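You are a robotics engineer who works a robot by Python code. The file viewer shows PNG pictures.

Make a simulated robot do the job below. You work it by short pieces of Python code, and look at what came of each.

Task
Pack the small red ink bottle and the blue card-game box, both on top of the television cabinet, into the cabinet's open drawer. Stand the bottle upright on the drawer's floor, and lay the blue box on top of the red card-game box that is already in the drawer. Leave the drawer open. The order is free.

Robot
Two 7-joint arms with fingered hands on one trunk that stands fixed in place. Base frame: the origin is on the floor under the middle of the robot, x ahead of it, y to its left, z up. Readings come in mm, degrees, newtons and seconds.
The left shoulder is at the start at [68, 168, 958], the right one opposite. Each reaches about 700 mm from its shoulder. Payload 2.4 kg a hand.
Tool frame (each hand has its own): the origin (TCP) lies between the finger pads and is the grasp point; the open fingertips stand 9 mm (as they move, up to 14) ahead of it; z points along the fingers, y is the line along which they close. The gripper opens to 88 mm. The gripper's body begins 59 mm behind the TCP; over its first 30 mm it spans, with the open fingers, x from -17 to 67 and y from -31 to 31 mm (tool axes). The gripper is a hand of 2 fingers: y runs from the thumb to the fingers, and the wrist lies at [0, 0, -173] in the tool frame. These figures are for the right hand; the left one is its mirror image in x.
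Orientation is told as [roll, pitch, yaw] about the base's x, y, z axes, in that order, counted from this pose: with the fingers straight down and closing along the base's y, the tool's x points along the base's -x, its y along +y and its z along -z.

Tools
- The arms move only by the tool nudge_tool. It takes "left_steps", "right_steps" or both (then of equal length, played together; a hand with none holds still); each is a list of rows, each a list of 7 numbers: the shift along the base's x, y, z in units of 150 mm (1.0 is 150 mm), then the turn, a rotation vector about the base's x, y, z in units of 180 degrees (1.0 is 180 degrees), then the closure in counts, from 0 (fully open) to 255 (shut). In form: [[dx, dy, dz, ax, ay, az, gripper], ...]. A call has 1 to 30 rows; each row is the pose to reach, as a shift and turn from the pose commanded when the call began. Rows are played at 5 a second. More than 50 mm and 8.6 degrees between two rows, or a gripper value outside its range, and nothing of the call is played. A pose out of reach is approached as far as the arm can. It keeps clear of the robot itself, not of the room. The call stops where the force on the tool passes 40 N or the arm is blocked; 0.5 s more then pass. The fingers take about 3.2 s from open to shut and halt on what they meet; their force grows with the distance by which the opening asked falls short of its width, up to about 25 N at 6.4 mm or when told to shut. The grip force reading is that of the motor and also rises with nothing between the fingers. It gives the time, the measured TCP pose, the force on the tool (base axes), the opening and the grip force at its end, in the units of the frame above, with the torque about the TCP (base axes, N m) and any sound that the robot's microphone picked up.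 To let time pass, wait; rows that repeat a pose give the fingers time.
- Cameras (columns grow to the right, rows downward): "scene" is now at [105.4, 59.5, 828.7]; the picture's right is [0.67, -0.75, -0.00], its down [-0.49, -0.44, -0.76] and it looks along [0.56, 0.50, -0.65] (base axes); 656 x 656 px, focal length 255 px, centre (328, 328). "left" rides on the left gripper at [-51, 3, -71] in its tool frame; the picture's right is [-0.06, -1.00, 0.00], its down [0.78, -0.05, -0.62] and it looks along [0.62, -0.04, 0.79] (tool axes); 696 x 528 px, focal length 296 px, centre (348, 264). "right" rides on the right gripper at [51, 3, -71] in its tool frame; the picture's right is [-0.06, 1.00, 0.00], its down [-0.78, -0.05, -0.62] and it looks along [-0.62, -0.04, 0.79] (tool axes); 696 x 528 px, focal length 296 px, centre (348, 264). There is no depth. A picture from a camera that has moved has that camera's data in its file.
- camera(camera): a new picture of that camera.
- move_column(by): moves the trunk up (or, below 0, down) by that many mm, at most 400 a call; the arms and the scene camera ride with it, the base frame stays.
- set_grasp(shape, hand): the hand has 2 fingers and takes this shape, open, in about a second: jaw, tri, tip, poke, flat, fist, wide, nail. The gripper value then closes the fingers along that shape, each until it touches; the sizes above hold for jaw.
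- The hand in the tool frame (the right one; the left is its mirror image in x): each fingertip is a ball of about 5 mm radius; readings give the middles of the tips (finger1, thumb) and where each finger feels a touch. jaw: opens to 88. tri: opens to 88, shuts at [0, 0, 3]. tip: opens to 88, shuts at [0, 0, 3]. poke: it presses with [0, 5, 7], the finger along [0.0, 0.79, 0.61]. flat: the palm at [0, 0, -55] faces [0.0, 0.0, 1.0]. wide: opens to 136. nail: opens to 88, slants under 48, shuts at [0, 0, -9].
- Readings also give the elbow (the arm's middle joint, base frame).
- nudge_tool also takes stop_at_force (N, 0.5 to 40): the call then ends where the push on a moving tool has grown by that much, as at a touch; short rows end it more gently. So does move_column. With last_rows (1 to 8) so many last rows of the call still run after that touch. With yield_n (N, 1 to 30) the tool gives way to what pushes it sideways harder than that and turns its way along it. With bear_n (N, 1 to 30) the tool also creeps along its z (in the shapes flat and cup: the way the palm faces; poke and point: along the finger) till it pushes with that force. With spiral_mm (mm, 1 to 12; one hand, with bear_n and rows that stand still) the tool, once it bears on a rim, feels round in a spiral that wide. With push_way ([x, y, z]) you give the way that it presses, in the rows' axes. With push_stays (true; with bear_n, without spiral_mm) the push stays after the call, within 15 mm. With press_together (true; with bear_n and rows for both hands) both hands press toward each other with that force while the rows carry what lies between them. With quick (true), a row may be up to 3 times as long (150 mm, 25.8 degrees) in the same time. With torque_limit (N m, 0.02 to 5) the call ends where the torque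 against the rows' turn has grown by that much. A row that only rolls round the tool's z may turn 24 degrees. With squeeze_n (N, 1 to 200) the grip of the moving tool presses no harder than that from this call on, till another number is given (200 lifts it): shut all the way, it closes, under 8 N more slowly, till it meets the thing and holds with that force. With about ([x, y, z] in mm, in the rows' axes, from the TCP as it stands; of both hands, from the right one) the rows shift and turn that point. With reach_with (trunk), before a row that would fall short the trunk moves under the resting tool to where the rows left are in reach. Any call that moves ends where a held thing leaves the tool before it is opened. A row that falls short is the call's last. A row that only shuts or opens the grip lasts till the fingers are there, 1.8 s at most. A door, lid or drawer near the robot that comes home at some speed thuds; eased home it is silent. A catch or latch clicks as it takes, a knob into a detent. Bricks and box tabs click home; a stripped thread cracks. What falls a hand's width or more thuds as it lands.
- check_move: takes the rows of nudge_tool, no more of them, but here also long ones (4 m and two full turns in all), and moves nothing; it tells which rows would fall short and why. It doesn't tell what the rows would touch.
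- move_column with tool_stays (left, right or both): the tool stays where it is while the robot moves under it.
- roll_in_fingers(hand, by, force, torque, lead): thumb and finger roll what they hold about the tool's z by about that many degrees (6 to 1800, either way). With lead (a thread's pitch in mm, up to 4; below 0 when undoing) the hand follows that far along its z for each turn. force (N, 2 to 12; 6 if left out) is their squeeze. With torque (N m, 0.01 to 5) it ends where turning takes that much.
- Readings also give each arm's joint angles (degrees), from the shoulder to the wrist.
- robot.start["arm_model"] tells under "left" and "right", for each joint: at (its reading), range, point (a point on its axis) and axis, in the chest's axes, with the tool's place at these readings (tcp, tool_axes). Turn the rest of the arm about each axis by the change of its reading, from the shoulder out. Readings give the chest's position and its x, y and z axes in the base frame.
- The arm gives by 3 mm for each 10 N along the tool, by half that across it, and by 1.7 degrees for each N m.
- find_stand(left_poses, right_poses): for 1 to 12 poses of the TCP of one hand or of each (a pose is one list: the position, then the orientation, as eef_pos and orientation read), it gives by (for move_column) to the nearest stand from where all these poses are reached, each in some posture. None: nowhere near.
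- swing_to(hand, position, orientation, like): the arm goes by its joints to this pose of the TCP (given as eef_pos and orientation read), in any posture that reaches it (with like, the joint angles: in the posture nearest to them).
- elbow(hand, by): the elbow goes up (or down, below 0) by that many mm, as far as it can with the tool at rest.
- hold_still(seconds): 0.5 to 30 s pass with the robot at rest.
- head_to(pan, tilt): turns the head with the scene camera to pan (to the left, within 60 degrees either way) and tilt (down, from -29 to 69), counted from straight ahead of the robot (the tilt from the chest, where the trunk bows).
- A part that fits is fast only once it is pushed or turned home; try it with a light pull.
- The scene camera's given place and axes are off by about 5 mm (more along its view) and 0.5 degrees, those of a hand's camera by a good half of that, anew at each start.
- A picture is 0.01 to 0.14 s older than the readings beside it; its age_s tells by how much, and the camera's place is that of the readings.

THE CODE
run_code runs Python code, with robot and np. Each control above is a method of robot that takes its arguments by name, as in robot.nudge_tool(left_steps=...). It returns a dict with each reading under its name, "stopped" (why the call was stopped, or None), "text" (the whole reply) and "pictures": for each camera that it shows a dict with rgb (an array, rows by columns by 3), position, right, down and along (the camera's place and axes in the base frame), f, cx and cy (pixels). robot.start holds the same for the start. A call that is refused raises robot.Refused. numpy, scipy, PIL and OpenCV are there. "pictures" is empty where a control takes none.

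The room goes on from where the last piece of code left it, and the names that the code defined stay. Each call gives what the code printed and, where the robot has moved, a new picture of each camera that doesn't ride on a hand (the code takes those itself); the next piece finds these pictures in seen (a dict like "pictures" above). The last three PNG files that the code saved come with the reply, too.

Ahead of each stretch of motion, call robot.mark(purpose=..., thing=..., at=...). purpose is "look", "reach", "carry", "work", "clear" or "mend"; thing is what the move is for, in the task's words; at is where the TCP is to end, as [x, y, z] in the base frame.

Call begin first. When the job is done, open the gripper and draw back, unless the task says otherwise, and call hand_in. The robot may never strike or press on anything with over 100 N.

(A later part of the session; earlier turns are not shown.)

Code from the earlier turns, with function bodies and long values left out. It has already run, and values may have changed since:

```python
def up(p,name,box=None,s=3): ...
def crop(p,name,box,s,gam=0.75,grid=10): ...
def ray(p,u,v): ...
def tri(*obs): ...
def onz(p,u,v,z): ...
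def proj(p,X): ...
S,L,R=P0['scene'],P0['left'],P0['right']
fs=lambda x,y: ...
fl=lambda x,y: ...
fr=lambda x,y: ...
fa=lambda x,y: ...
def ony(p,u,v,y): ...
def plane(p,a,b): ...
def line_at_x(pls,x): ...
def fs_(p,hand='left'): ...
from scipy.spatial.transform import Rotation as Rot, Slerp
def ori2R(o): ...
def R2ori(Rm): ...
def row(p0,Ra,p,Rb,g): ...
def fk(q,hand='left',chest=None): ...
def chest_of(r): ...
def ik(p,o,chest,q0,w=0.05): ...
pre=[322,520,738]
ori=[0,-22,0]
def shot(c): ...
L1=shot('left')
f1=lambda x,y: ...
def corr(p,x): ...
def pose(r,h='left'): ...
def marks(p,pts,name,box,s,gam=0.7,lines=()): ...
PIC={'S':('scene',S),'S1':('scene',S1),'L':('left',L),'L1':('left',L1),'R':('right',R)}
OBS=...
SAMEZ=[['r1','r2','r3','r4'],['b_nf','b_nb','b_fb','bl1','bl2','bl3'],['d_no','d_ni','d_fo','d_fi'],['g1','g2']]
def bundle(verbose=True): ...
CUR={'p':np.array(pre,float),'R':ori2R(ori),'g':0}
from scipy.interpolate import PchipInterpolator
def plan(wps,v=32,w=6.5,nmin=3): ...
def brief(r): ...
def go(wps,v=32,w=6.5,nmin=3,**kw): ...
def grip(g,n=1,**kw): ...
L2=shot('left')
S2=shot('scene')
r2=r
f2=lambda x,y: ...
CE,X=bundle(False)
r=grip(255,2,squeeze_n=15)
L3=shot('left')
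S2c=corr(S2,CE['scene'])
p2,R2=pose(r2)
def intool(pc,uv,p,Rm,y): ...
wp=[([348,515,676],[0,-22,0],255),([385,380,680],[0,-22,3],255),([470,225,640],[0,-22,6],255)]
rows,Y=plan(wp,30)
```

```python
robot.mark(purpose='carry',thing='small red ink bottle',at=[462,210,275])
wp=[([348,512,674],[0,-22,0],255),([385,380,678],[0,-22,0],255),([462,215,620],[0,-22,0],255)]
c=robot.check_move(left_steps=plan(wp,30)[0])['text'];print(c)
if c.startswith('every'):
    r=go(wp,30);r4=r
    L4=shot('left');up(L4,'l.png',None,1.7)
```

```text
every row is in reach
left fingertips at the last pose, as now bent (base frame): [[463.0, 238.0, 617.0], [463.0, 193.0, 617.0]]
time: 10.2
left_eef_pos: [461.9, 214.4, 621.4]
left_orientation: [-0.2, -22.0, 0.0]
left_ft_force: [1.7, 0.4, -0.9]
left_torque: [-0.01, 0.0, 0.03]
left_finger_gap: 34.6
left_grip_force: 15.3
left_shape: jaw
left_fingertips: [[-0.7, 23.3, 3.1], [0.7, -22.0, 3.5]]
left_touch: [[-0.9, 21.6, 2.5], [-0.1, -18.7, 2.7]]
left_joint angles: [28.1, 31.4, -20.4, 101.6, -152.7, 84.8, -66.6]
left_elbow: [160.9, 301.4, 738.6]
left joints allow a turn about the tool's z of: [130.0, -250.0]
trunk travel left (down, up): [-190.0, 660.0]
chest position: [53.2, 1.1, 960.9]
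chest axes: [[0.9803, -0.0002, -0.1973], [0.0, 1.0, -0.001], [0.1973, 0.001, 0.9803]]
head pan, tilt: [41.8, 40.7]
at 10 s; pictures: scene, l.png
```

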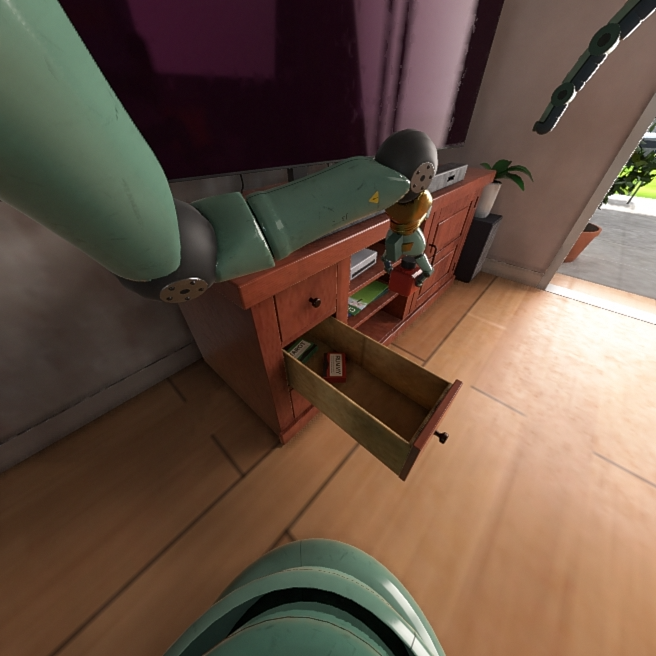

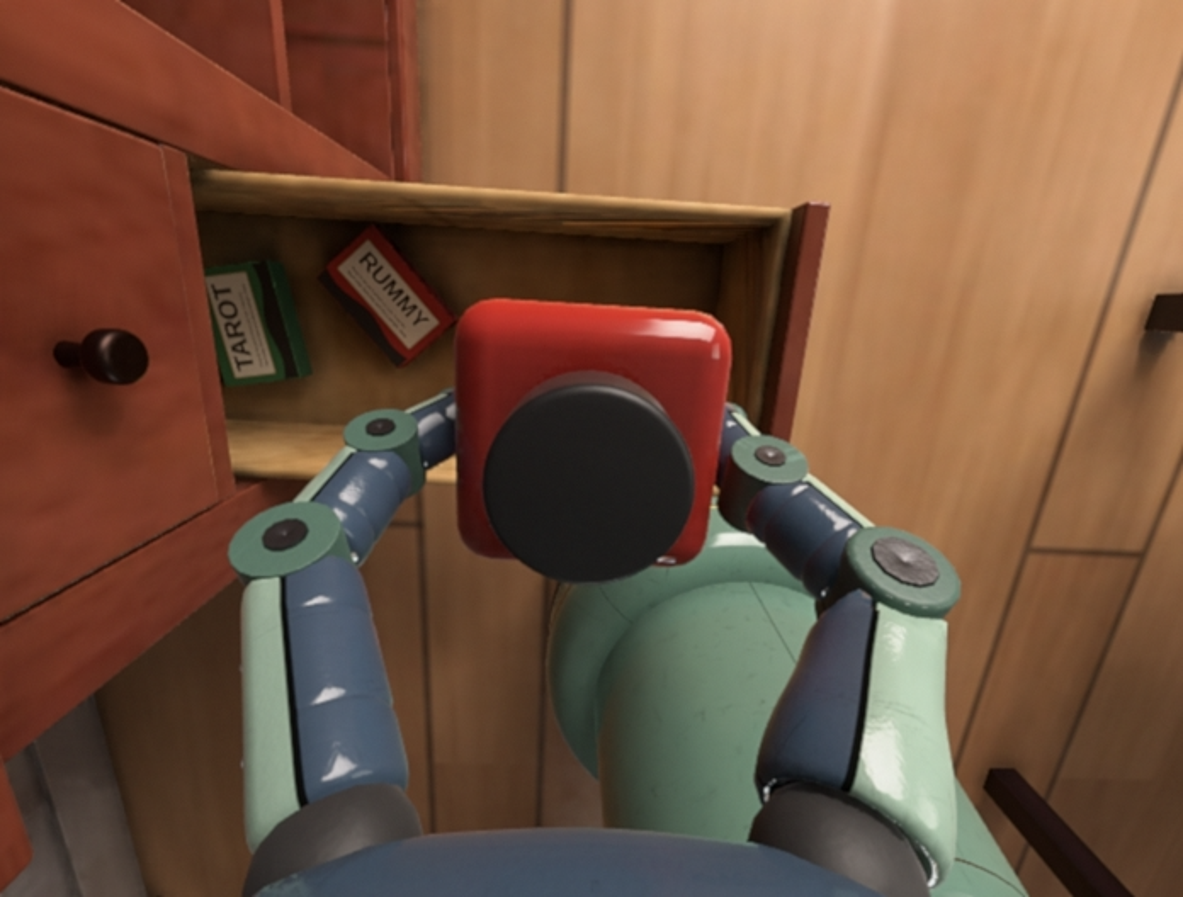

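```python
r=robot.move_column(by=-180);print(r['text']);r5=r
CUR['p'],CUR['R']=pose(r)
L5=shot('left');up(L5,'l.png',None,1.7)
R5=shot('right');up(R5,'r.png',None,1.7)
```

```text
time: 13.0
left_eef_pos: [462.0, 213.6, 441.9]
left_orientation: [0.1, -21.6, 0.0]
left_ft_force: [0.6, 0.5, -0.5]
left_torque: [0.01, 0.0, 0.0]
left_finger_gap: 34.6
left_grip_force: 15.2
left_shape: jaw
left_fingertips: [[-0.7, 23.3, 3.1], [0.7, -22.0, 3.5]]
left_touch: [[0.3, 20.8, 3.2], [-0.2, -19.3, 3.0]]
left_joint angles: [42.0, 50.8, -39.5, 113.2, -143.6, 77.0, -46.3]
left_elbow: [195.6, 365.5, 608.7]
right_eef_pos: [353.8, 46.9, 646.3]
right_orientation: [-0.2, -0.3, 0.0]
right_ft_force: [-1.1, -0.2, 0.3]
right_torque: [0.02, -0.01, -0.02]
right_finger_gap: 87.9
right_grip_force: 0.1
right_shape: jaw
right_fingertips: [[0.3, 49.4, 3.9], [0.1, -49.9, 2.6]]
right_joint angles: [97.3, 7.9, -66.6, 115.9, 85.0, -115.4, 13.7]
right_elbow: [377.2, -183.1, 718.1]
trunk travel left (down, up): [-10.0, 840.0]
chest position: [97.4, 1.6, 780.7]
chest axes: [[0.9263, -0.0005, -0.3769], [0.0, 1.0, -0.0013], [0.3769, 0.0012, 0.9263]]
head pan, tilt: [41.8, 40.7]
at 13 s; pictures: scene, l.png, r.png
```

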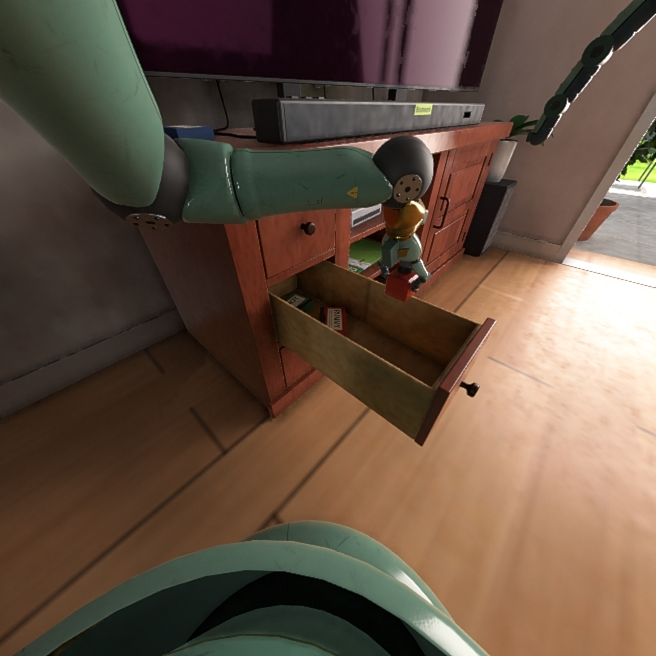

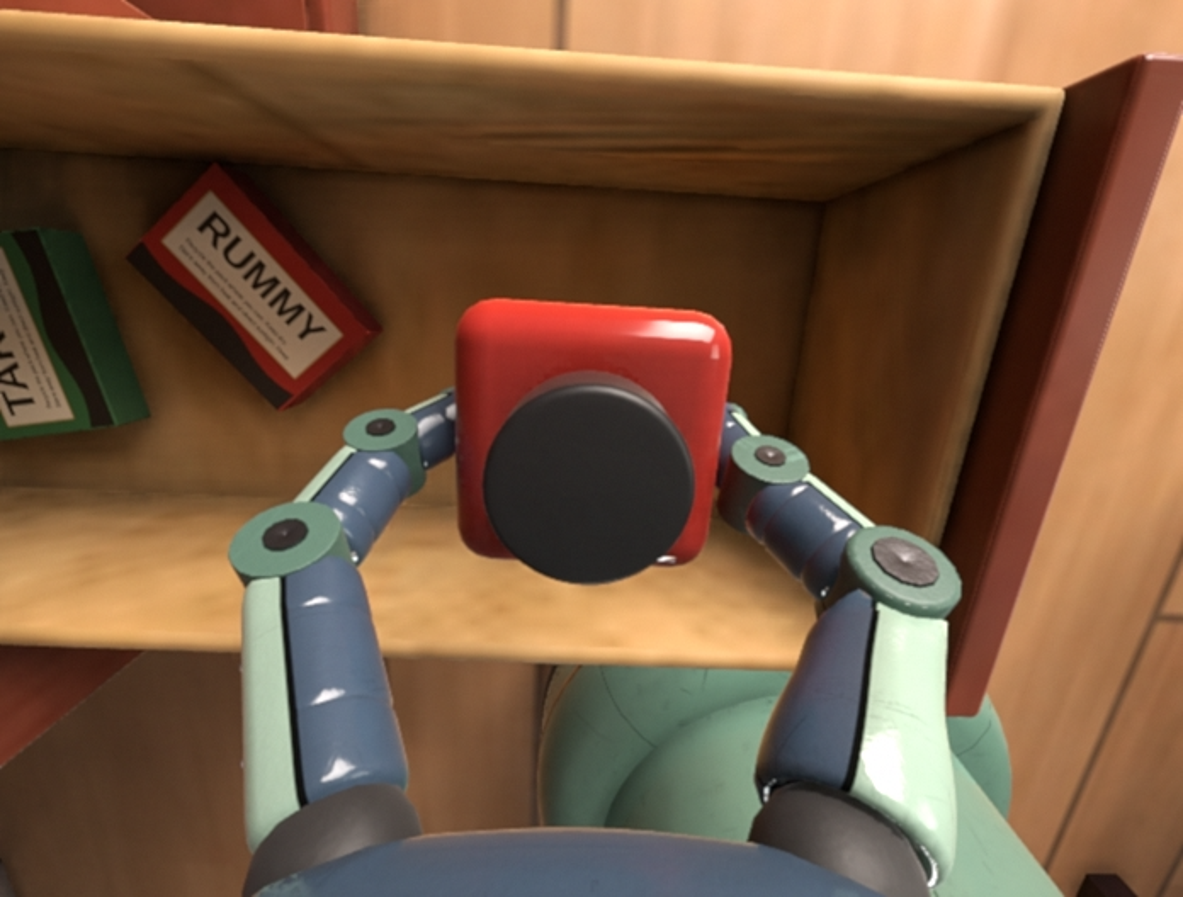

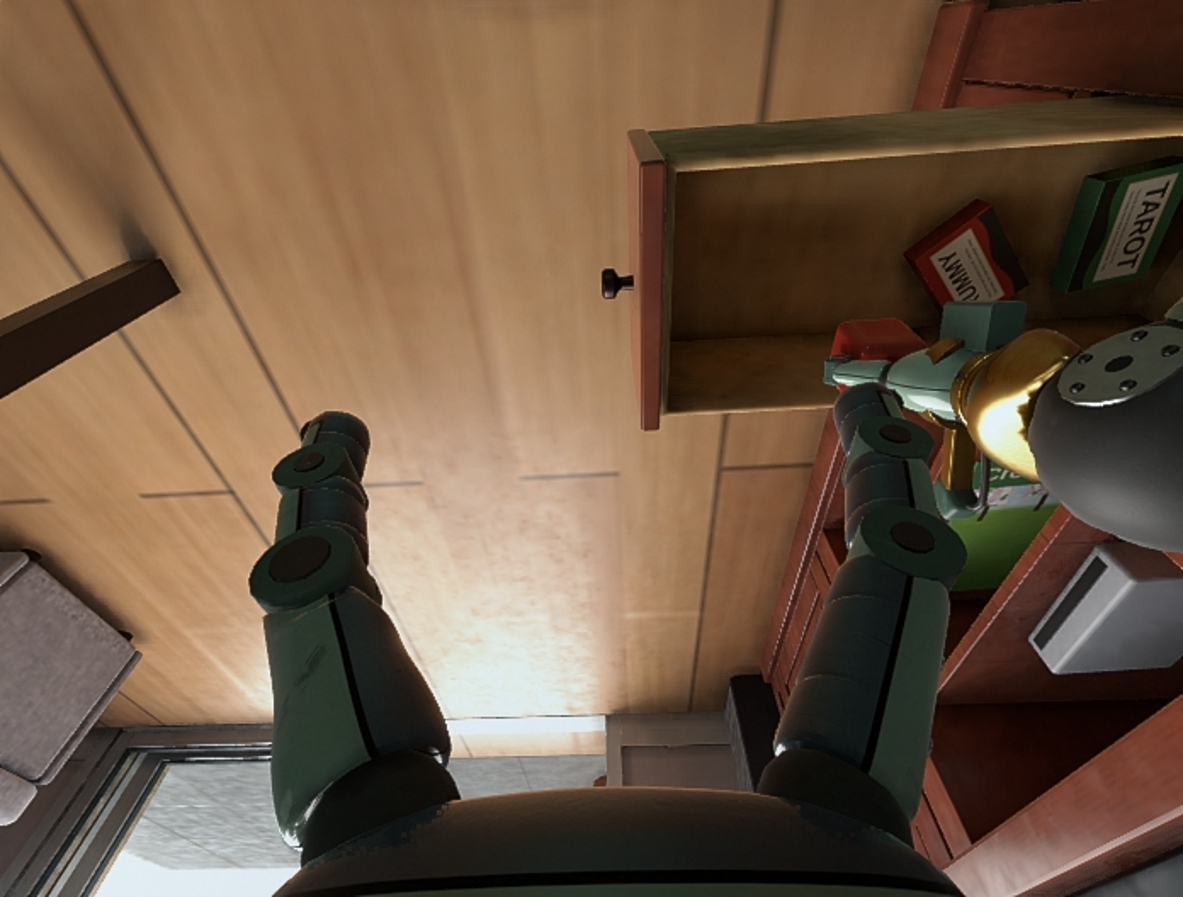

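```python
S5=seen['scene']
crop(L5,'a.png',(60,85,240,255),6,0.7)
crop(L4,'b.png',(180,125,280,225),10,0.7)
crop(R5,'c.png',(520,105,620,190),10,0.7)
```

```text
at 13 s; pictures: a.png, b.png, c.png
```

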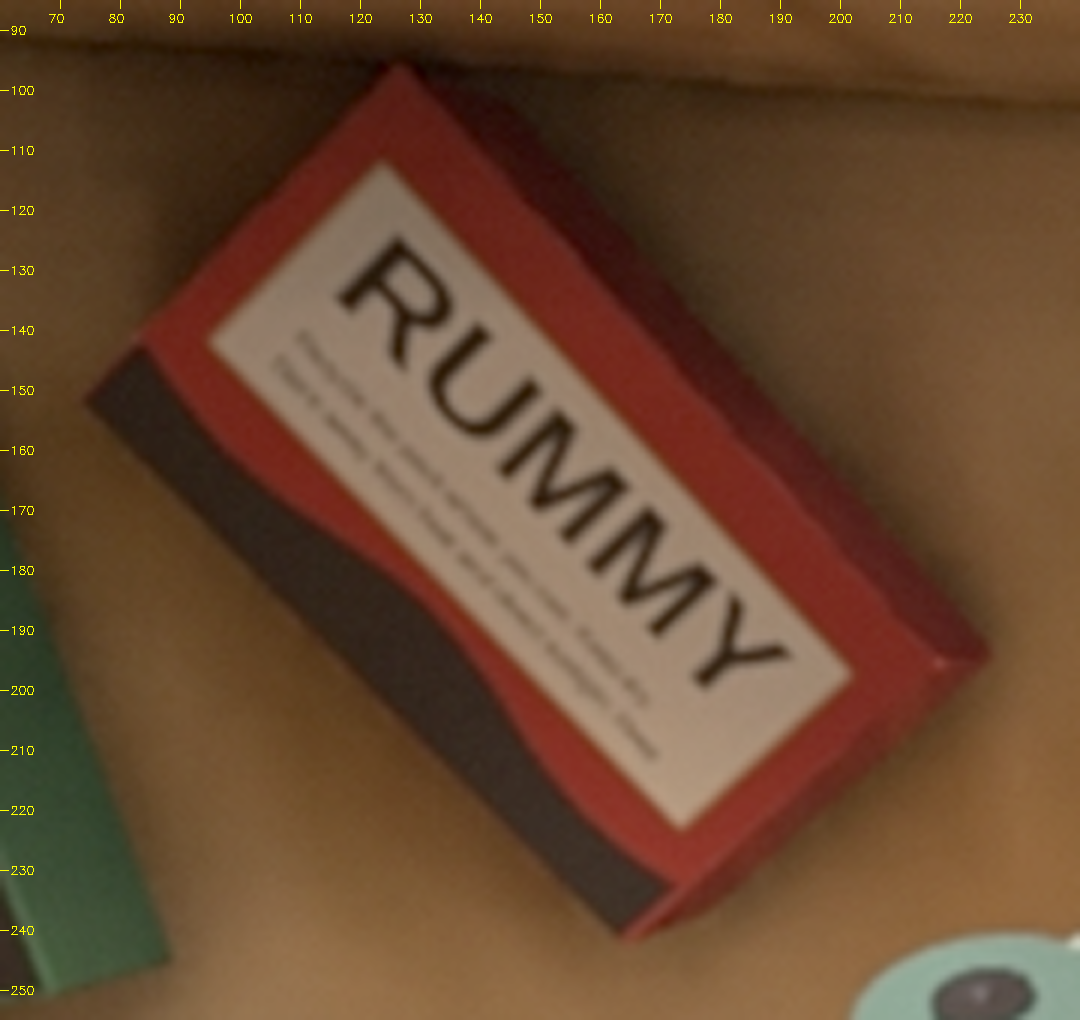

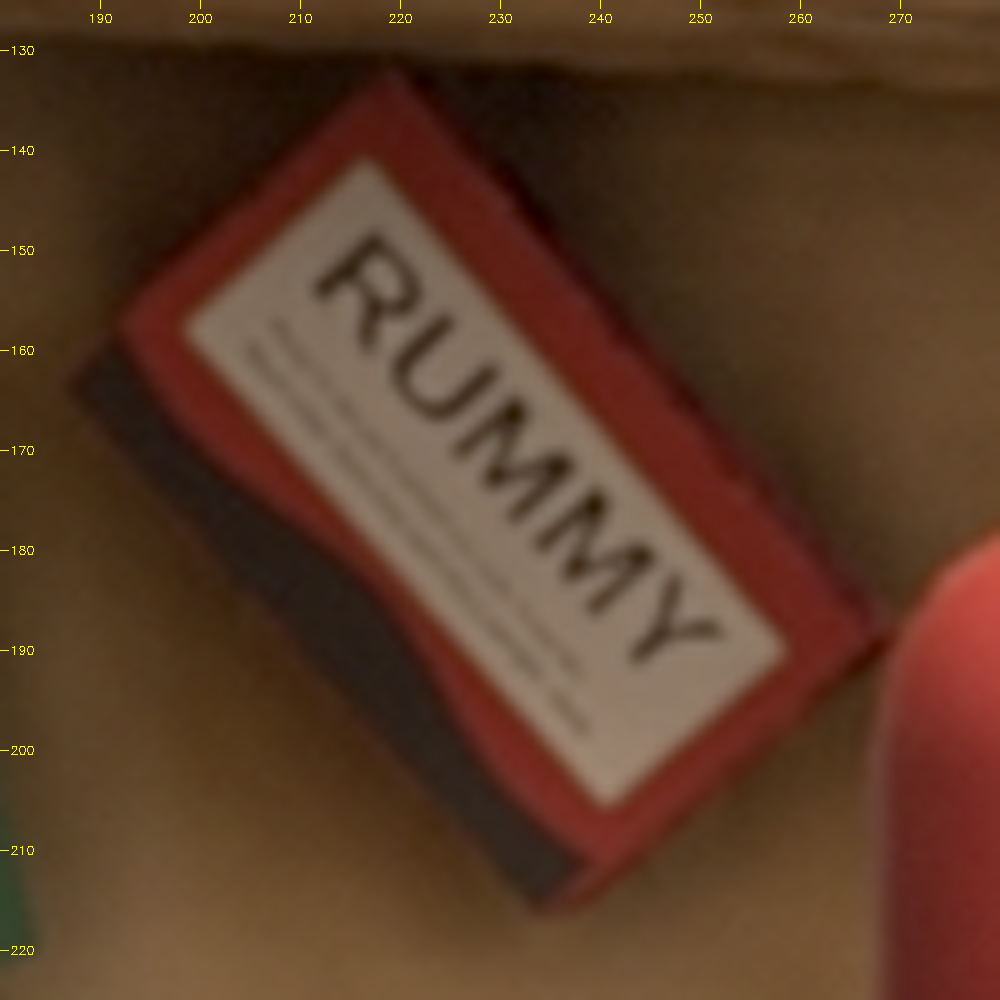

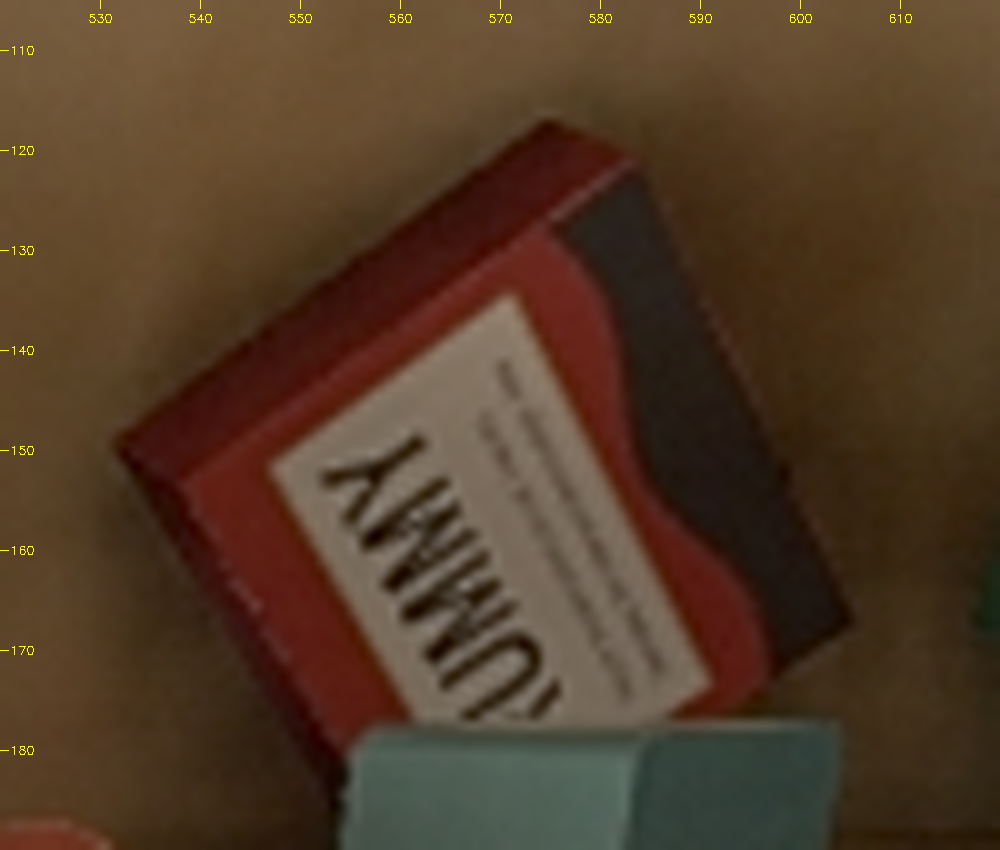

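```python
PIC.update({'L4':('left',L4),'L5':('left',L5),'R5':('right',R5),'S5':('scene',S5)})
g5=lambda x,y:(60+x/6,85+y/6);g4=lambda x,y:(180+x/10,125+y/10);gr=lambda x,y:(520+x/10,105+y/10);g0=lambda x,y:(470+x/7,50+y/7)
OBS['r1']+=[('L5',g5(207,341)),('L4',g4(181,329)),('R5',gr(712,685))]
OBS['r2']+=[('L5',g5(383,159)),('L4',g4(364,157))]
OBS['r3']+=[('L5',g5(855,674)),('L4',g4(789,652)),('R5',gr(269,464))]
OBS['r4']+=[('L5',g5(682,832)),('L4',g4(606,812)),('R5',gr(511,292))]
OBS['R1']=[('L5',g5(82,401)),('L4',g4(64,384)),('R5',gr(856,623)),('R',g0(520,600))]
OBS['R2']=[('L5',g5(399,58)),('L4',g4(392,64)),('R',g0(311,762))]
OBS['R3']=[('L5',g5(942,664)),('L4',g4(870,628)),('R5',gr(182,484))]
OBS['R4']=[('L5',g5(623,941)),('L4',g4(537,913)),('R5',gr(637,163))]
OBS['R3b']=[('L5',g5(994,655)),('R5',gr(111,446)),('R',g0(126,506))]
OBS['d_floor']+=[('L5',f1(824,204)),('L4',f1(724,244)),('R5',f1(671,341))]
OBS['rim_fi']+=[('L5',f1(1038,112))]
OBS['d_no']+=[('L5',f1(978,715)),('R5',f1(641,163))]
OBS['d_fi']+=[('L5',f1(1143,55)),('L4',f1(806,203)),('R5',f1(659,429))]
OBS['knobU']+=[('L4',f1(116,356))]
SAMEZ[0]+=['R1','R2','R3','R4']
CE,X=bundle()
L5c=corr(L5,CE['left'])
print('near rim',[onz(L5c,*f1(*q),375) for q in [(0,645),(780,668),(0,632),(780,652)]])
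print('far rim',[onz(L5c,*f1(*q),375) for q in [(0,10),(1060,90),(0,35),(1030,112)]])
print('floor',[onz(L5c,*f1(*q),250) for q in [(0,149),(824,204),(0,487),(290,497)]])
```

```text
[[-0.01 -0.31 -5.27  0.06 -0.69 -0.35]
 [ 0.39 -0.13  1.27 -0.03 -0.19  0.04]
 [-2.15 -0.68 -4.39  0.14 -0.18 -0.04]] cost 72.67998710356635 max 11.30615447623787
cap [348.9 520.6 663.8]
b_nf [337.2 603.  632.4]
b_nb [336.2 696.1 632.3]
b_fb [400.2 694.3 632.4]
b_bot [336.5 602.8 610.7]
bl1 [356.  608.6 632.5]
bl2 [355.4 690.  632.3]
bl3 [390.  689.3 632.5]
corner [271.3 411.3 608.1]
d_no [351.7  73.1 385.8]
d_ni [352.2  86.  385.9]
d_fo [545.   73.3 385.8]
d_fi [544.6  87.4 385.8]
d_bot [351.   72.9 242.6]
d_floor [533.1 100.9 254.5]
rim_fi [537.4  96.2 369.9]
ud [349.4 432.7 410.7]
plinth [284.  416.9  73.1]
fT [1.434e+02 4.396e+02 1.000e-01]
fT2 [929.6 248.1  -0. ]
r1 [497.3 414.2 267.5]
r2 [520.6 387.8 267.5]
r3 [458.5 333.2 267.5]
r4 [435.2 359.4 267.6]
g1 [484.7 519.7 268.3]
g2 [490.3 486.4 268.3]
knobU [449.2 413.2 483.5]
knobD [448.1  51.8 315.6]
lab [872.8 438.6 652. ]
b_ff [400.4 601.6 633.2]
b_fbot [400.3 600.2 613.1]
R1 [488.8 431.9 267.4]
R2 [532.4 384.1 267.4]
R3 [460.7 321.3 267.5]
R4 [418.9 370.  267.5]
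R3b [460.7 320.3 249.4]
near rim [array([358.8, 409.1, 375. ]), array([359.7, 139.8, 375. ]), array([364. , 407.7, 375. ]), array([366.4, 140.9, 375. ])]
far rim [array([541.2, 359.5, 375. ]), array([540.7,  96.1, 375. ]), array([536. , 360.9, 375. ]), array([535.3, 102.4, 375. ])]
floor [array([535. , 494.5, 250. ]), array([534. ,  98.2, 250. ]), array([361.9, 541.6, 250. ]), array([363.3, 379.8, 250. ])]
at 13 s; pictures: none, as the robot has not moved
```

```python
wp=[([462,208,284],[0,-22,0],255)]
c=robot.check_move(left_steps=plan(wp+[([462,208,266],[0,-22,0],255)],26)[0])['text'];print(c)
if c.startswith('every'):
    r=go(wp,26)
    if not r['stopped']:
        r=go([([462,208,267],[0,-22,0],255)],2.5,stop_at_force=3)
    L6=shot('left');up(L6,'l.png',None,1.5)
    R6=shot('right');crop(R6,'r.png',(360,40,696,300),3,0.7,20)
```

```text
every row is in reach
left fingertips at the last pose, as now bent (base frame): [[463.0, 232.0, 261.0], [463.0, 187.0, 261.0]]
time: 15.2
left_eef_pos: [461.2, 208.4, 283.5]
left_orientation: [0.0, -22.3, -0.1]
left_ft_force: [0.7, 0.0, -0.6]
left_torque: [-0.02, 0.0, -0.01]
left_finger_gap: 34.6
left_grip_force: 15.3
left_shape: jaw
left_fingertips: [[-0.7, 23.3, 3.1], [0.7, -22.0, 3.5]]
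left_touch: [[-0.3, 21.2, 3.6], [-0.1, -19.1, 2.8]]
left_joint angles: [37.5, 36.1, -47.3, 80.2, -156.3, 50.1, -51.0]
left_elbow: [193.2, 308.7, 556.3]
left joints allow a turn about the tool's z of: [200.0, -240.0]
trunk travel left (down, up): [-10.0, 840.0]
chest position: [97.5, 1.4, 780.6]
chest axes: [[0.9262, -0.0004, -0.377], [0.0, 1.0, -0.0011], [0.377, 0.001, 0.9262]]
head pan, tilt: [41.8, 40.7]
time: 17.0
left_eef_pos: [461.2, 208.5, 272.2]
left_orientation: [0.0, -22.2, 0.0]
left_ft_force: [-0.1, 0.7, 0.6]
left_torque: [0.05, -0.03, 0.0]
left_finger_gap: 34.3
left_grip_force: 15.4
left_shape: jaw
left_fingertips: [[-0.7, 23.3, 3.1], [0.7, -22.0, 3.5]]
left_touch: [[0.3, 20.8, 3.2], [-0.2, -18.7, 3.5]]
left_joint angles: [37.9, 34.6, -47.8, 76.5, -156.6, 48.0, -51.7]
left_elbow: [195.3, 305.8, 554.7]
left joints allow a turn about the tool's z of: [200.0, -240.0]
trunk travel left (down, up): [-10.0, 840.0]
chest position: [97.3, 1.4, 780.6]
chest axes: [[0.9263, -0.0003, -0.3768], [0.0, 1.0, -0.001], [0.3768, 0.0009, 0.9263]]
head pan, tilt: [41.8, 40.7]
stopped in row 7 (left hand): the force on the tool changed by as much as was asked; the commanded pose now lies on the row's line, as far along as the tool got
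at 17 s; pictures: scene, l.png, r.png
```

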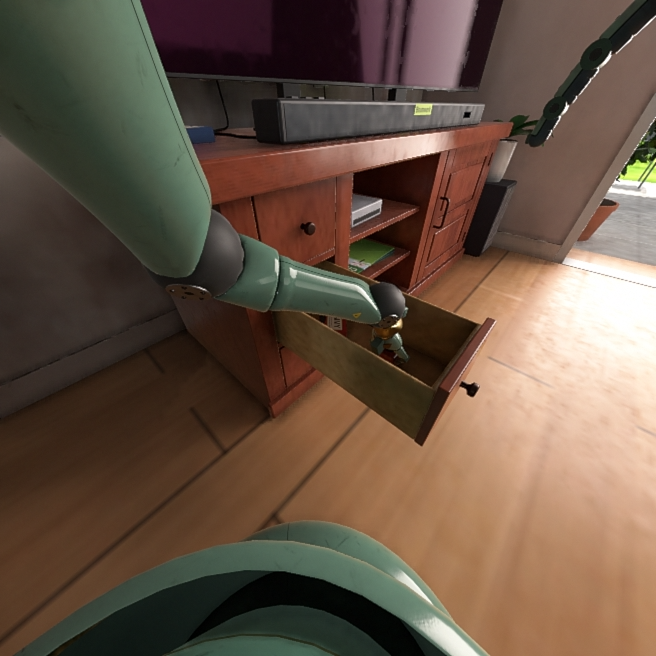

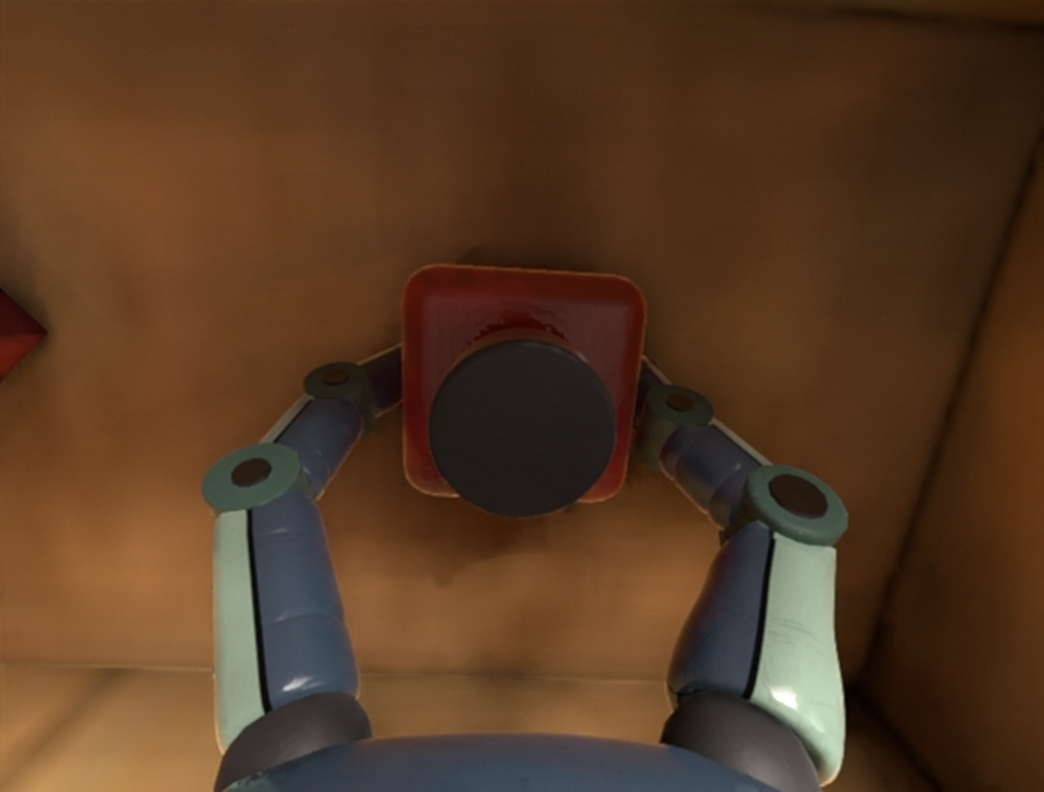

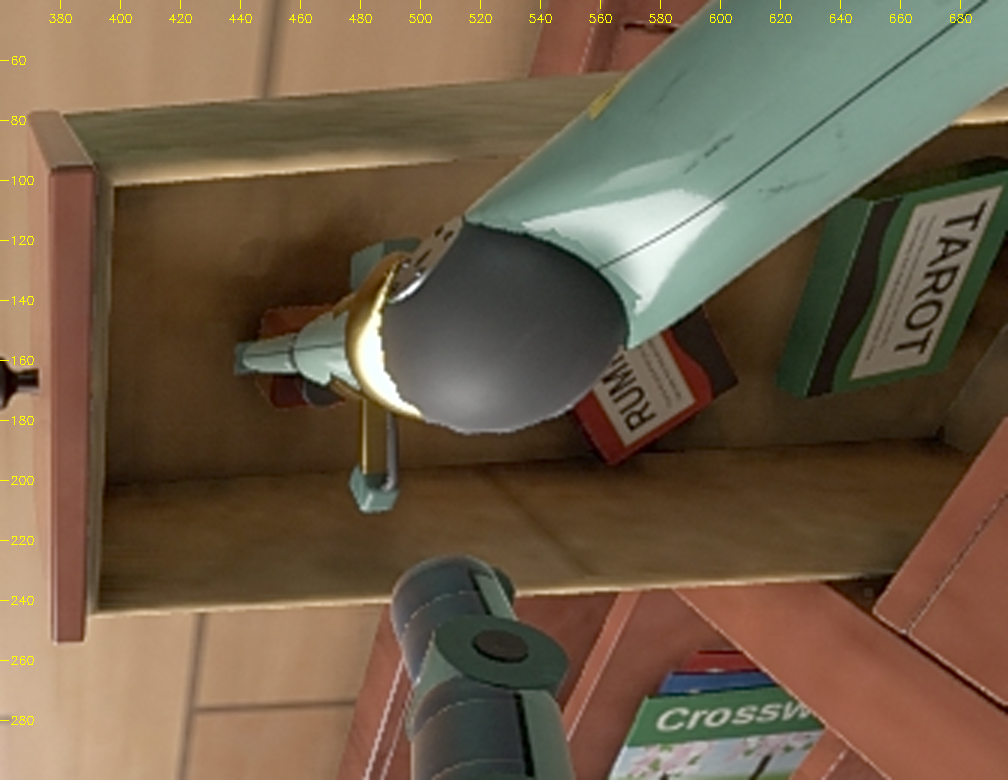

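```python
robot.mark(purpose='clear',thing='small red ink bottle',at=[455,212,400])
r=grip(70,1)
r=go([([459,208.5,335],[0,-22,0],50),([455,212,400],[0,-22,4],20)],30)
L7=shot('left');up(L7,'l.png',None,1.5)
S7=shot('scene');crop(S7,'a.png',(130,50,510,170),3,0.6,20)
wp=[([445,240,540],[0,-24,22],0),([405,345,690],[0,-25,55],0),([368.5,606,715],[0,-25,90],0)]
rows,Y=plan(wp,36);print(len(rows));print(robot.check_move(left_steps=rows)['text'])
def segbox(a,b):
    lo=np.array([271,410,560.]);hi=np.array([2000,950,611.])
    P_=a+np.linspace(0,1,30)[:,None]*(b-a);return np.linalg.norm(P_-np.clip(P_,lo,hi),axis=1).min()
def sim(Y,r):
    q=np.array(r['left_joint angles']);ch=chest_of(r)
    for y in Y:
        q,e,pts=ik(y[:3],y[3:6],ch,q)
        print(y[:6].round(),q.round(),round(e,1),'elbow',pts[3].round(),'clear',round(segbox(pts[1],pts[3])),round(segbox(pts[3],pts[5])))
sim(Y,r)
```

```text
time: 19.2
left_eef_pos: [461.4, 209.9, 272.1]
left_orientation: [0.0, -22.2, 0.0]
left_ft_force: [-0.5, -0.6, 0.9]
left_mean force: [0.03, 0.23, 0.15]
left_torque: [0.05, -0.01, -0.02]
left_finger_gap: 63.1
left_grip_force: 0.0
left_shape: jaw
left_fingertips: [[0.0, 36.9, 2.6], [0.3, -37.4, 2.5]]
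left_joint angles: [38.0, 34.5, -47.8, 76.2, -156.4, 47.8, -51.9]
left_elbow: [195.3, 305.8, 554.7]
left joints allow a turn about the tool's z of: [200.0, -240.0]
trunk travel left (down, up): [-10.0, 840.0]
chest position: [97.4, 1.4, 780.6]
chest axes: [[0.9262, -0.0004, -0.3769], [0.0, 1.0, -0.001], [0.3769, 0.0009, 0.9262]]
head pan, tilt: [41.8, 40.7]
time: 21.0
left_eef_pos: [456.3, 212.4, 400.4]
left_orientation: [-0.2, -22.2, 4.0]
left_ft_force: [-0.6, -0.5, -0.3]
left_torque: [0.0, 0.0, 0.03]
left_finger_gap: 80.5
left_grip_force: 0.0
left_shape: jaw
left_fingertips: [[0.1, 46.0, 3.2], [0.4, -45.9, 3.1]]
left_joint angles: [38.3, 47.9, -41.6, 108.3, -150.3, 71.7, -41.9]
left_elbow: [185.7, 353.3, 590.2]
left joints allow a turn about the tool's z of: [180.0, -240.0]
trunk travel left (down, up): [-10.0, 840.0]
chest position: [97.4, 1.5, 780.6]
chest axes: [[0.9263, -0.0004, -0.3769], [0.0, 1.0, -0.0012], [0.3769, 0.0011, 0.9263]]
head pan, tilt: [41.8, 40.7]
19
every row is in reach
left fingertips at the last pose, as now bent (base frame): [[323.0, 608.0, 712.0], [415.0, 608.0, 712.0]]
[455. 213. 412.   0. -22.   5.] [  39.   48.  -41.  110. -150.   74.  -41.] 0.0 elbow [190. 357. 595.] clear 97 91
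[454. 215. 436.   0. -23.   8.] [  40.   50.  -39.  114. -149.   79.  -38.] 0.0 elbow [191. 362. 601.] clear 93 87
[452. 221. 472.   0. -23.  12.] [  41.   51.  -36.  119. -146.   86.  -33.] 0.0 elbow [194. 369. 611.] clear 87 81
[449. 230. 505.   0. -24.  17.] [  44.   53.  -33.  124. -143.   92.  -29.] 0.0 elbow [198. 375. 621.] clear 81 76
[445. 239. 537.   0. -24.  22.] [  46.   54.  -30.  127. -140.   99.  -25.] 0.0 elbow [203. 380. 631.] clear 77 73
[440. 251. 570.   0. -24.  27.] [  49.   56.  -26.  129. -136.  106.  -20.] 0.0 elbow [209. 384. 641.] clear 73 72
[433. 268. 606.   0. -25.  33.] [  53.   57.  -22.  131. -131.  113.  -16.] 0.0 elbow [214. 389. 654.] clear 74 74
[424. 288. 639.   0. -25.  40.] [  60.   64.  -24.  131. -122.  115.   -9.] 0.0 elbow [213. 405. 688.] clear 97 97
[416. 310. 667.   0. -25.  46.] [  68.   71.  -27.  129. -115.  115.   -3.] 0.1 elbow [203. 419. 722.] clear 130 130
[408. 334. 686.   0. -25.  53.] [  72.   76.  -29.  127. -111.  115.   -1.] 0.0 elbow [189. 427. 742.] clear 155 155
[402. 359. 693.   0. -25.  58.] [  72.   80.  -28.  124. -110.  114.   -1.] 0.0 elbow [174. 432. 754.] clear 173 172
[396. 387. 699.   0. -25.  63.] [  70.   85.  -28.  121. -109.  112.   -1.] 0.0 elbow [157. 436. 768.] clear 194 189
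[391. 417. 704.   0. -25.  68.] [  70.   89.  -28.  116. -108.  109.   -2.] 0.0 elbow [142. 438. 780.] clear 213 203
[385. 450. 708.   0. -25.  73.] [  69.   92.  -29.  111. -108.  106.   -4.] 0.0 elbow [131. 438. 790.] clear 227 213
[380. 486. 711.   0. -25.  78.] [  69.   94.  -30.  104. -109.  104.   -7.] 0.0 elbow [125. 438. 795.] clear 234 219
[376. 524. 713.   0. -25.  82.] [  69.   94.  -29.   95. -111.  104.  -11.] 0.0 elbow [127. 438. 794.] clear 233 218
[372. 564. 715.   0. -25.  86.] [  70.   91.  -28.   84. -117.  104.  -18.] 0.0 elbow [137. 438. 785.] clear 220 210
[370. 592. 715.   0. -25.  89.] [  74.   87.  -27.   76. -124.  105.  -24.] 0.0 elbow [151. 437. 776.] clear 204 199
[368. 606. 715.   0. -25.  90.] [  77.   84.  -27.   71. -128.  105.  -27.] 0.0 elbow [160. 435. 771.] clear 195 192
at 21 s; pictures: scene, l.png, a.png
```

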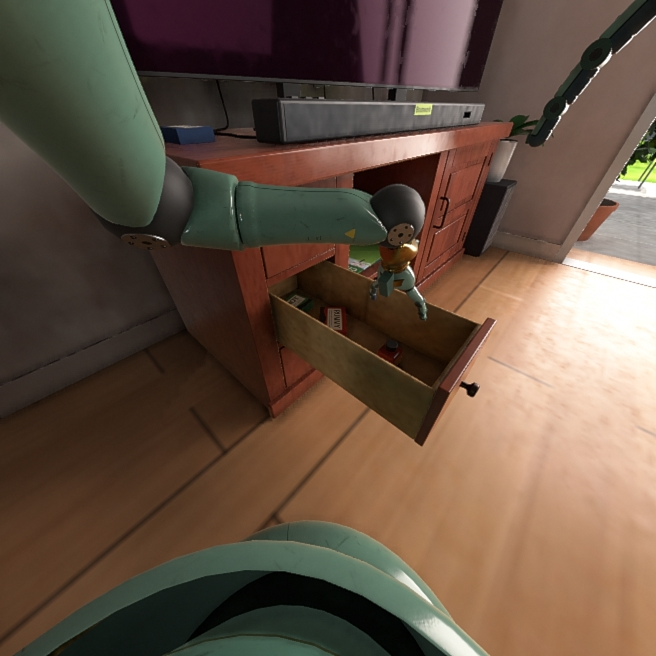

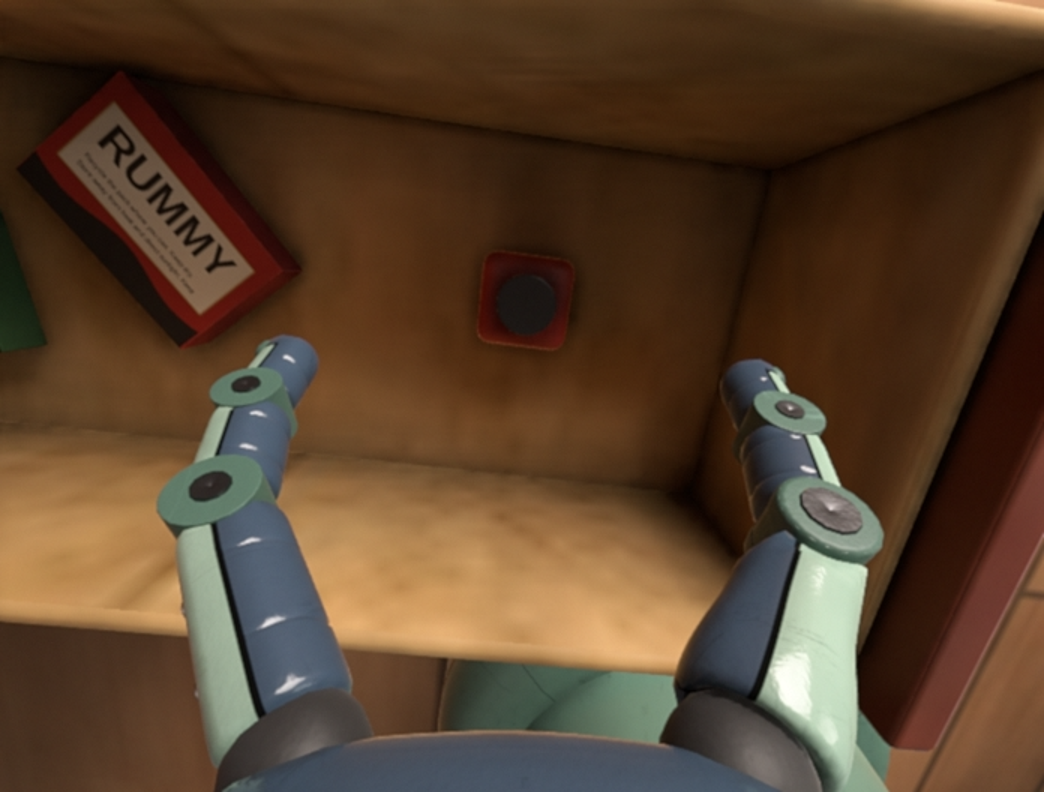

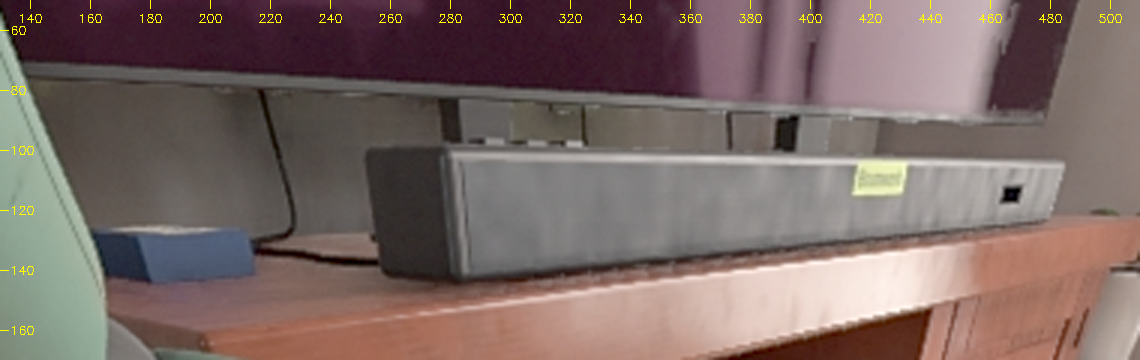

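```python
r7=r
Sc=corr(S,CE['scene']);S7c=corr(S7,CE['scene'])
h7=lambda x,y:(130+x/3,50+y/3)
pS=plane(Sc,(100+128/5,130+290/5),(340,130+164/5)); p7=plane(S7c,h7(30,77),h7(1040,123))
for x in (280,380,450,700,1300): print(line_at_x([pS,p7],x))
print('bar top front',tri((Sc,100+975/5,130+467/5),(S7c,*h7(448,150))),'back',tri((Sc,100+866/5,130+430/5),(S7c,*h7(365,149))))
```

```text
[280.  781.2 703.8]
[380.  759.  703.5]
[450.  743.4 703.2]
[700.  687.9 702.2]
[1300.   554.5  699.9]
bar top front (array([426.9, 439.6, 665.6]), [0.5, 0.5]) back (array([423.9, 502.2, 666.9]), [0.2, 0.2])
at 21 s; pictures: none, as the robot has not moved
```

```python
robot.mark(purpose='reach',thing='blue card-game box',at=[368.5,647.5,625])
wp=[([432,240,540],[0,-24,22],0),([388,345,692],[0,-25,55],0),([368.5,612,705],[0,-25,90],0)]
rows,Y=plan(wp,36);c=robot.check_move(left_steps=rows)['text'];print(c)
if c.startswith('every'):
    r=go(wp,36);r8=r
    L8=shot('left');up(L8,'l.png',None,1.7)
```

```text
every row is in reach
left fingertips at the last pose, as now bent (base frame): [[323.0, 614.0, 702.0], [415.0, 614.0, 702.0]]
time: 25.5
left_eef_pos: [371.3, 613.9, 705.0]
left_orientation: [0.1, -25.2, 89.8]
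left_ft_force: [-0.6, -0.6, 0.1]
left_torque: [-0.01, -0.04, 0.0]
left_finger_gap: 86.9
left_grip_force: 0.0
left_shape: jaw
left_fingertips: [[0.9, 49.2, 3.3], [-0.7, -50.8, 3.2]]
left_joint angles: [72.5, 84.0, -23.5, 69.6, -128.4, 103.5, -27.8]
left_elbow: [159.1, 436.1, 769.0]
left joints allow a turn about the tool's z of: [140.0, -210.0]
trunk travel left (down, up): [-10.0, 840.0]
chest position: [97.3, 1.8, 780.8]
chest axes: [[0.9263, -0.0008, -0.3768], [0.0, 1.0, -0.0021], [0.3768, 0.0019, 0.9263]]
head pan, tilt: [41.8, 40.7]
at 25 s; pictures: scene, l.png
```

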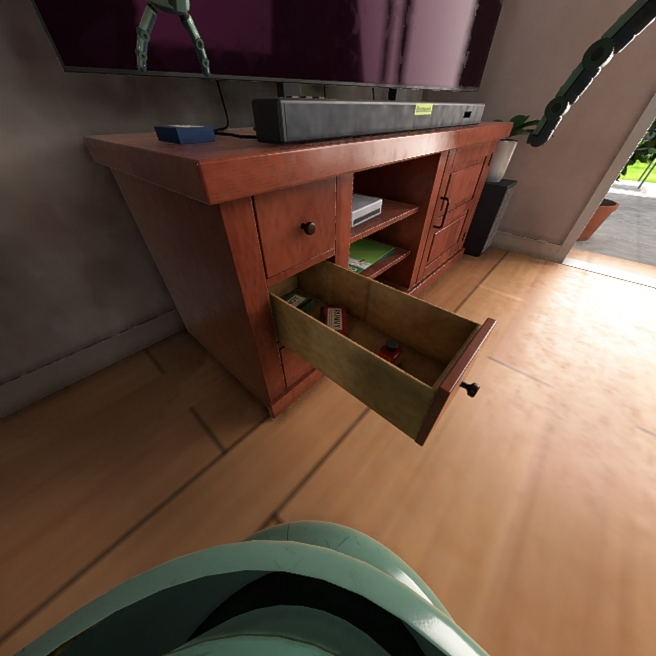

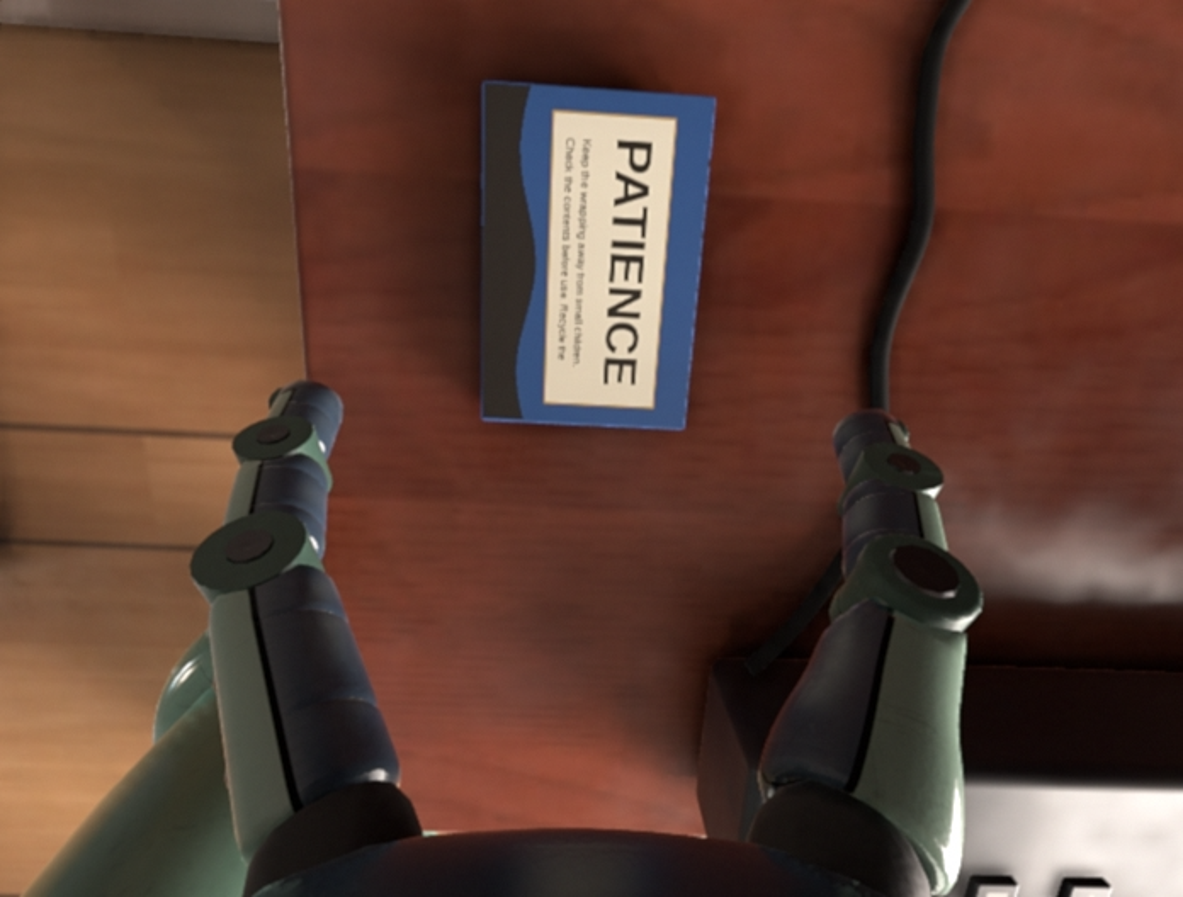

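```python
L8b=shot('left');rr=robot.camera(camera='left');print(rr.get('left_eef_pos'),L8['position'],L8b['position'])
L8c=corr(L8,CE['left']);L1c=corr(L1,CE['left'])
cs=[(481,421),(482,81),(717,98),(686,431)]
C=np.array([onz(L8c,*f1(*q),632) for q in cs]);print(C,C.mean(0))
for q,q1 in zip(cs,[(356,306),(86,292),(46,80),(344,100)]): print(tri((L8c,*f1(*q)),(L1c,*f1(*q1))))
print('cable',onz(L8c,*f1(880,340),615))
```

```text
None [368.2 630.9 791.4] [368.2 630.9 791.4]
[[338.4 601.5 632. ]
 [338.3 696.3 632. ]
 [403.5 696.2 632. ]
 [403.9 601.5 632. ]] [371.025 648.875 632.   ]
(array([337.7, 602. , 633.6]), [1.0, 1.0])
(array([337. , 697.4, 630.3]), [1.0, 1.0])
(array([402.9, 697.8, 628.4]), [1.4, 1.4])
(array([402.3, 601.8, 632.5]), [1.5, 1.5])
cable [471.7 633.4 615. ]
at 25 s; pictures: none, as the robot has not moved
```

```python
wp=[([370,647.5,625],[0,-25,90],10)]
c=robot.check_move(left_steps=plan(wp,22)[0])['text'];print(c)
if c.startswith('every'):
    r=go(wp,22);r9=r
    L9=shot('left');up(L9,'l.png',None,1.5);S9=shot('scene');crop(S9,'a.png',(130,70,250,160),8)
```

```text
every row is in reach
left fingertips at the last pose, as now bent (base frame): [[322.0, 650.0, 622.0], [421.0, 650.0, 622.0]]
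time: 27.4
left_eef_pos: [368.8, 647.5, 630.6]
left_orientation: [1.7, -25.5, 89.3]
left_ft_force: [3.1, -1.0, 17.9]
left_torque: [-0.05, 1.14, 0.03]
left_finger_gap: 85.5
left_grip_force: 0.0
left_shape: jaw
left_fingertips: [[0.9, 61.4, -2.9], [0.0, -48.6, 2.4]]
left_touch: [[2.7, 63.9, -1.9], -]
left_joint angles: [63.6, 82.1, -27.4, 58.9, -125.7, 88.1, -29.6]
left_elbow: [161.2, 432.6, 751.2]
left joints allow a turn about the tool's z of: [140.0, -220.0]
trunk travel left (down, up): [-10.0, 840.0]
chest position: [96.9, 0.7, 780.9]
chest axes: [[0.9266, 0.0001, -0.3761], [0.0, 1.0, 0.0002], [0.3761, -0.0002, 0.9266]]
head pan, tilt: [41.8, 40.7]
at 27 s; pictures: scene, l.png, a.png
```

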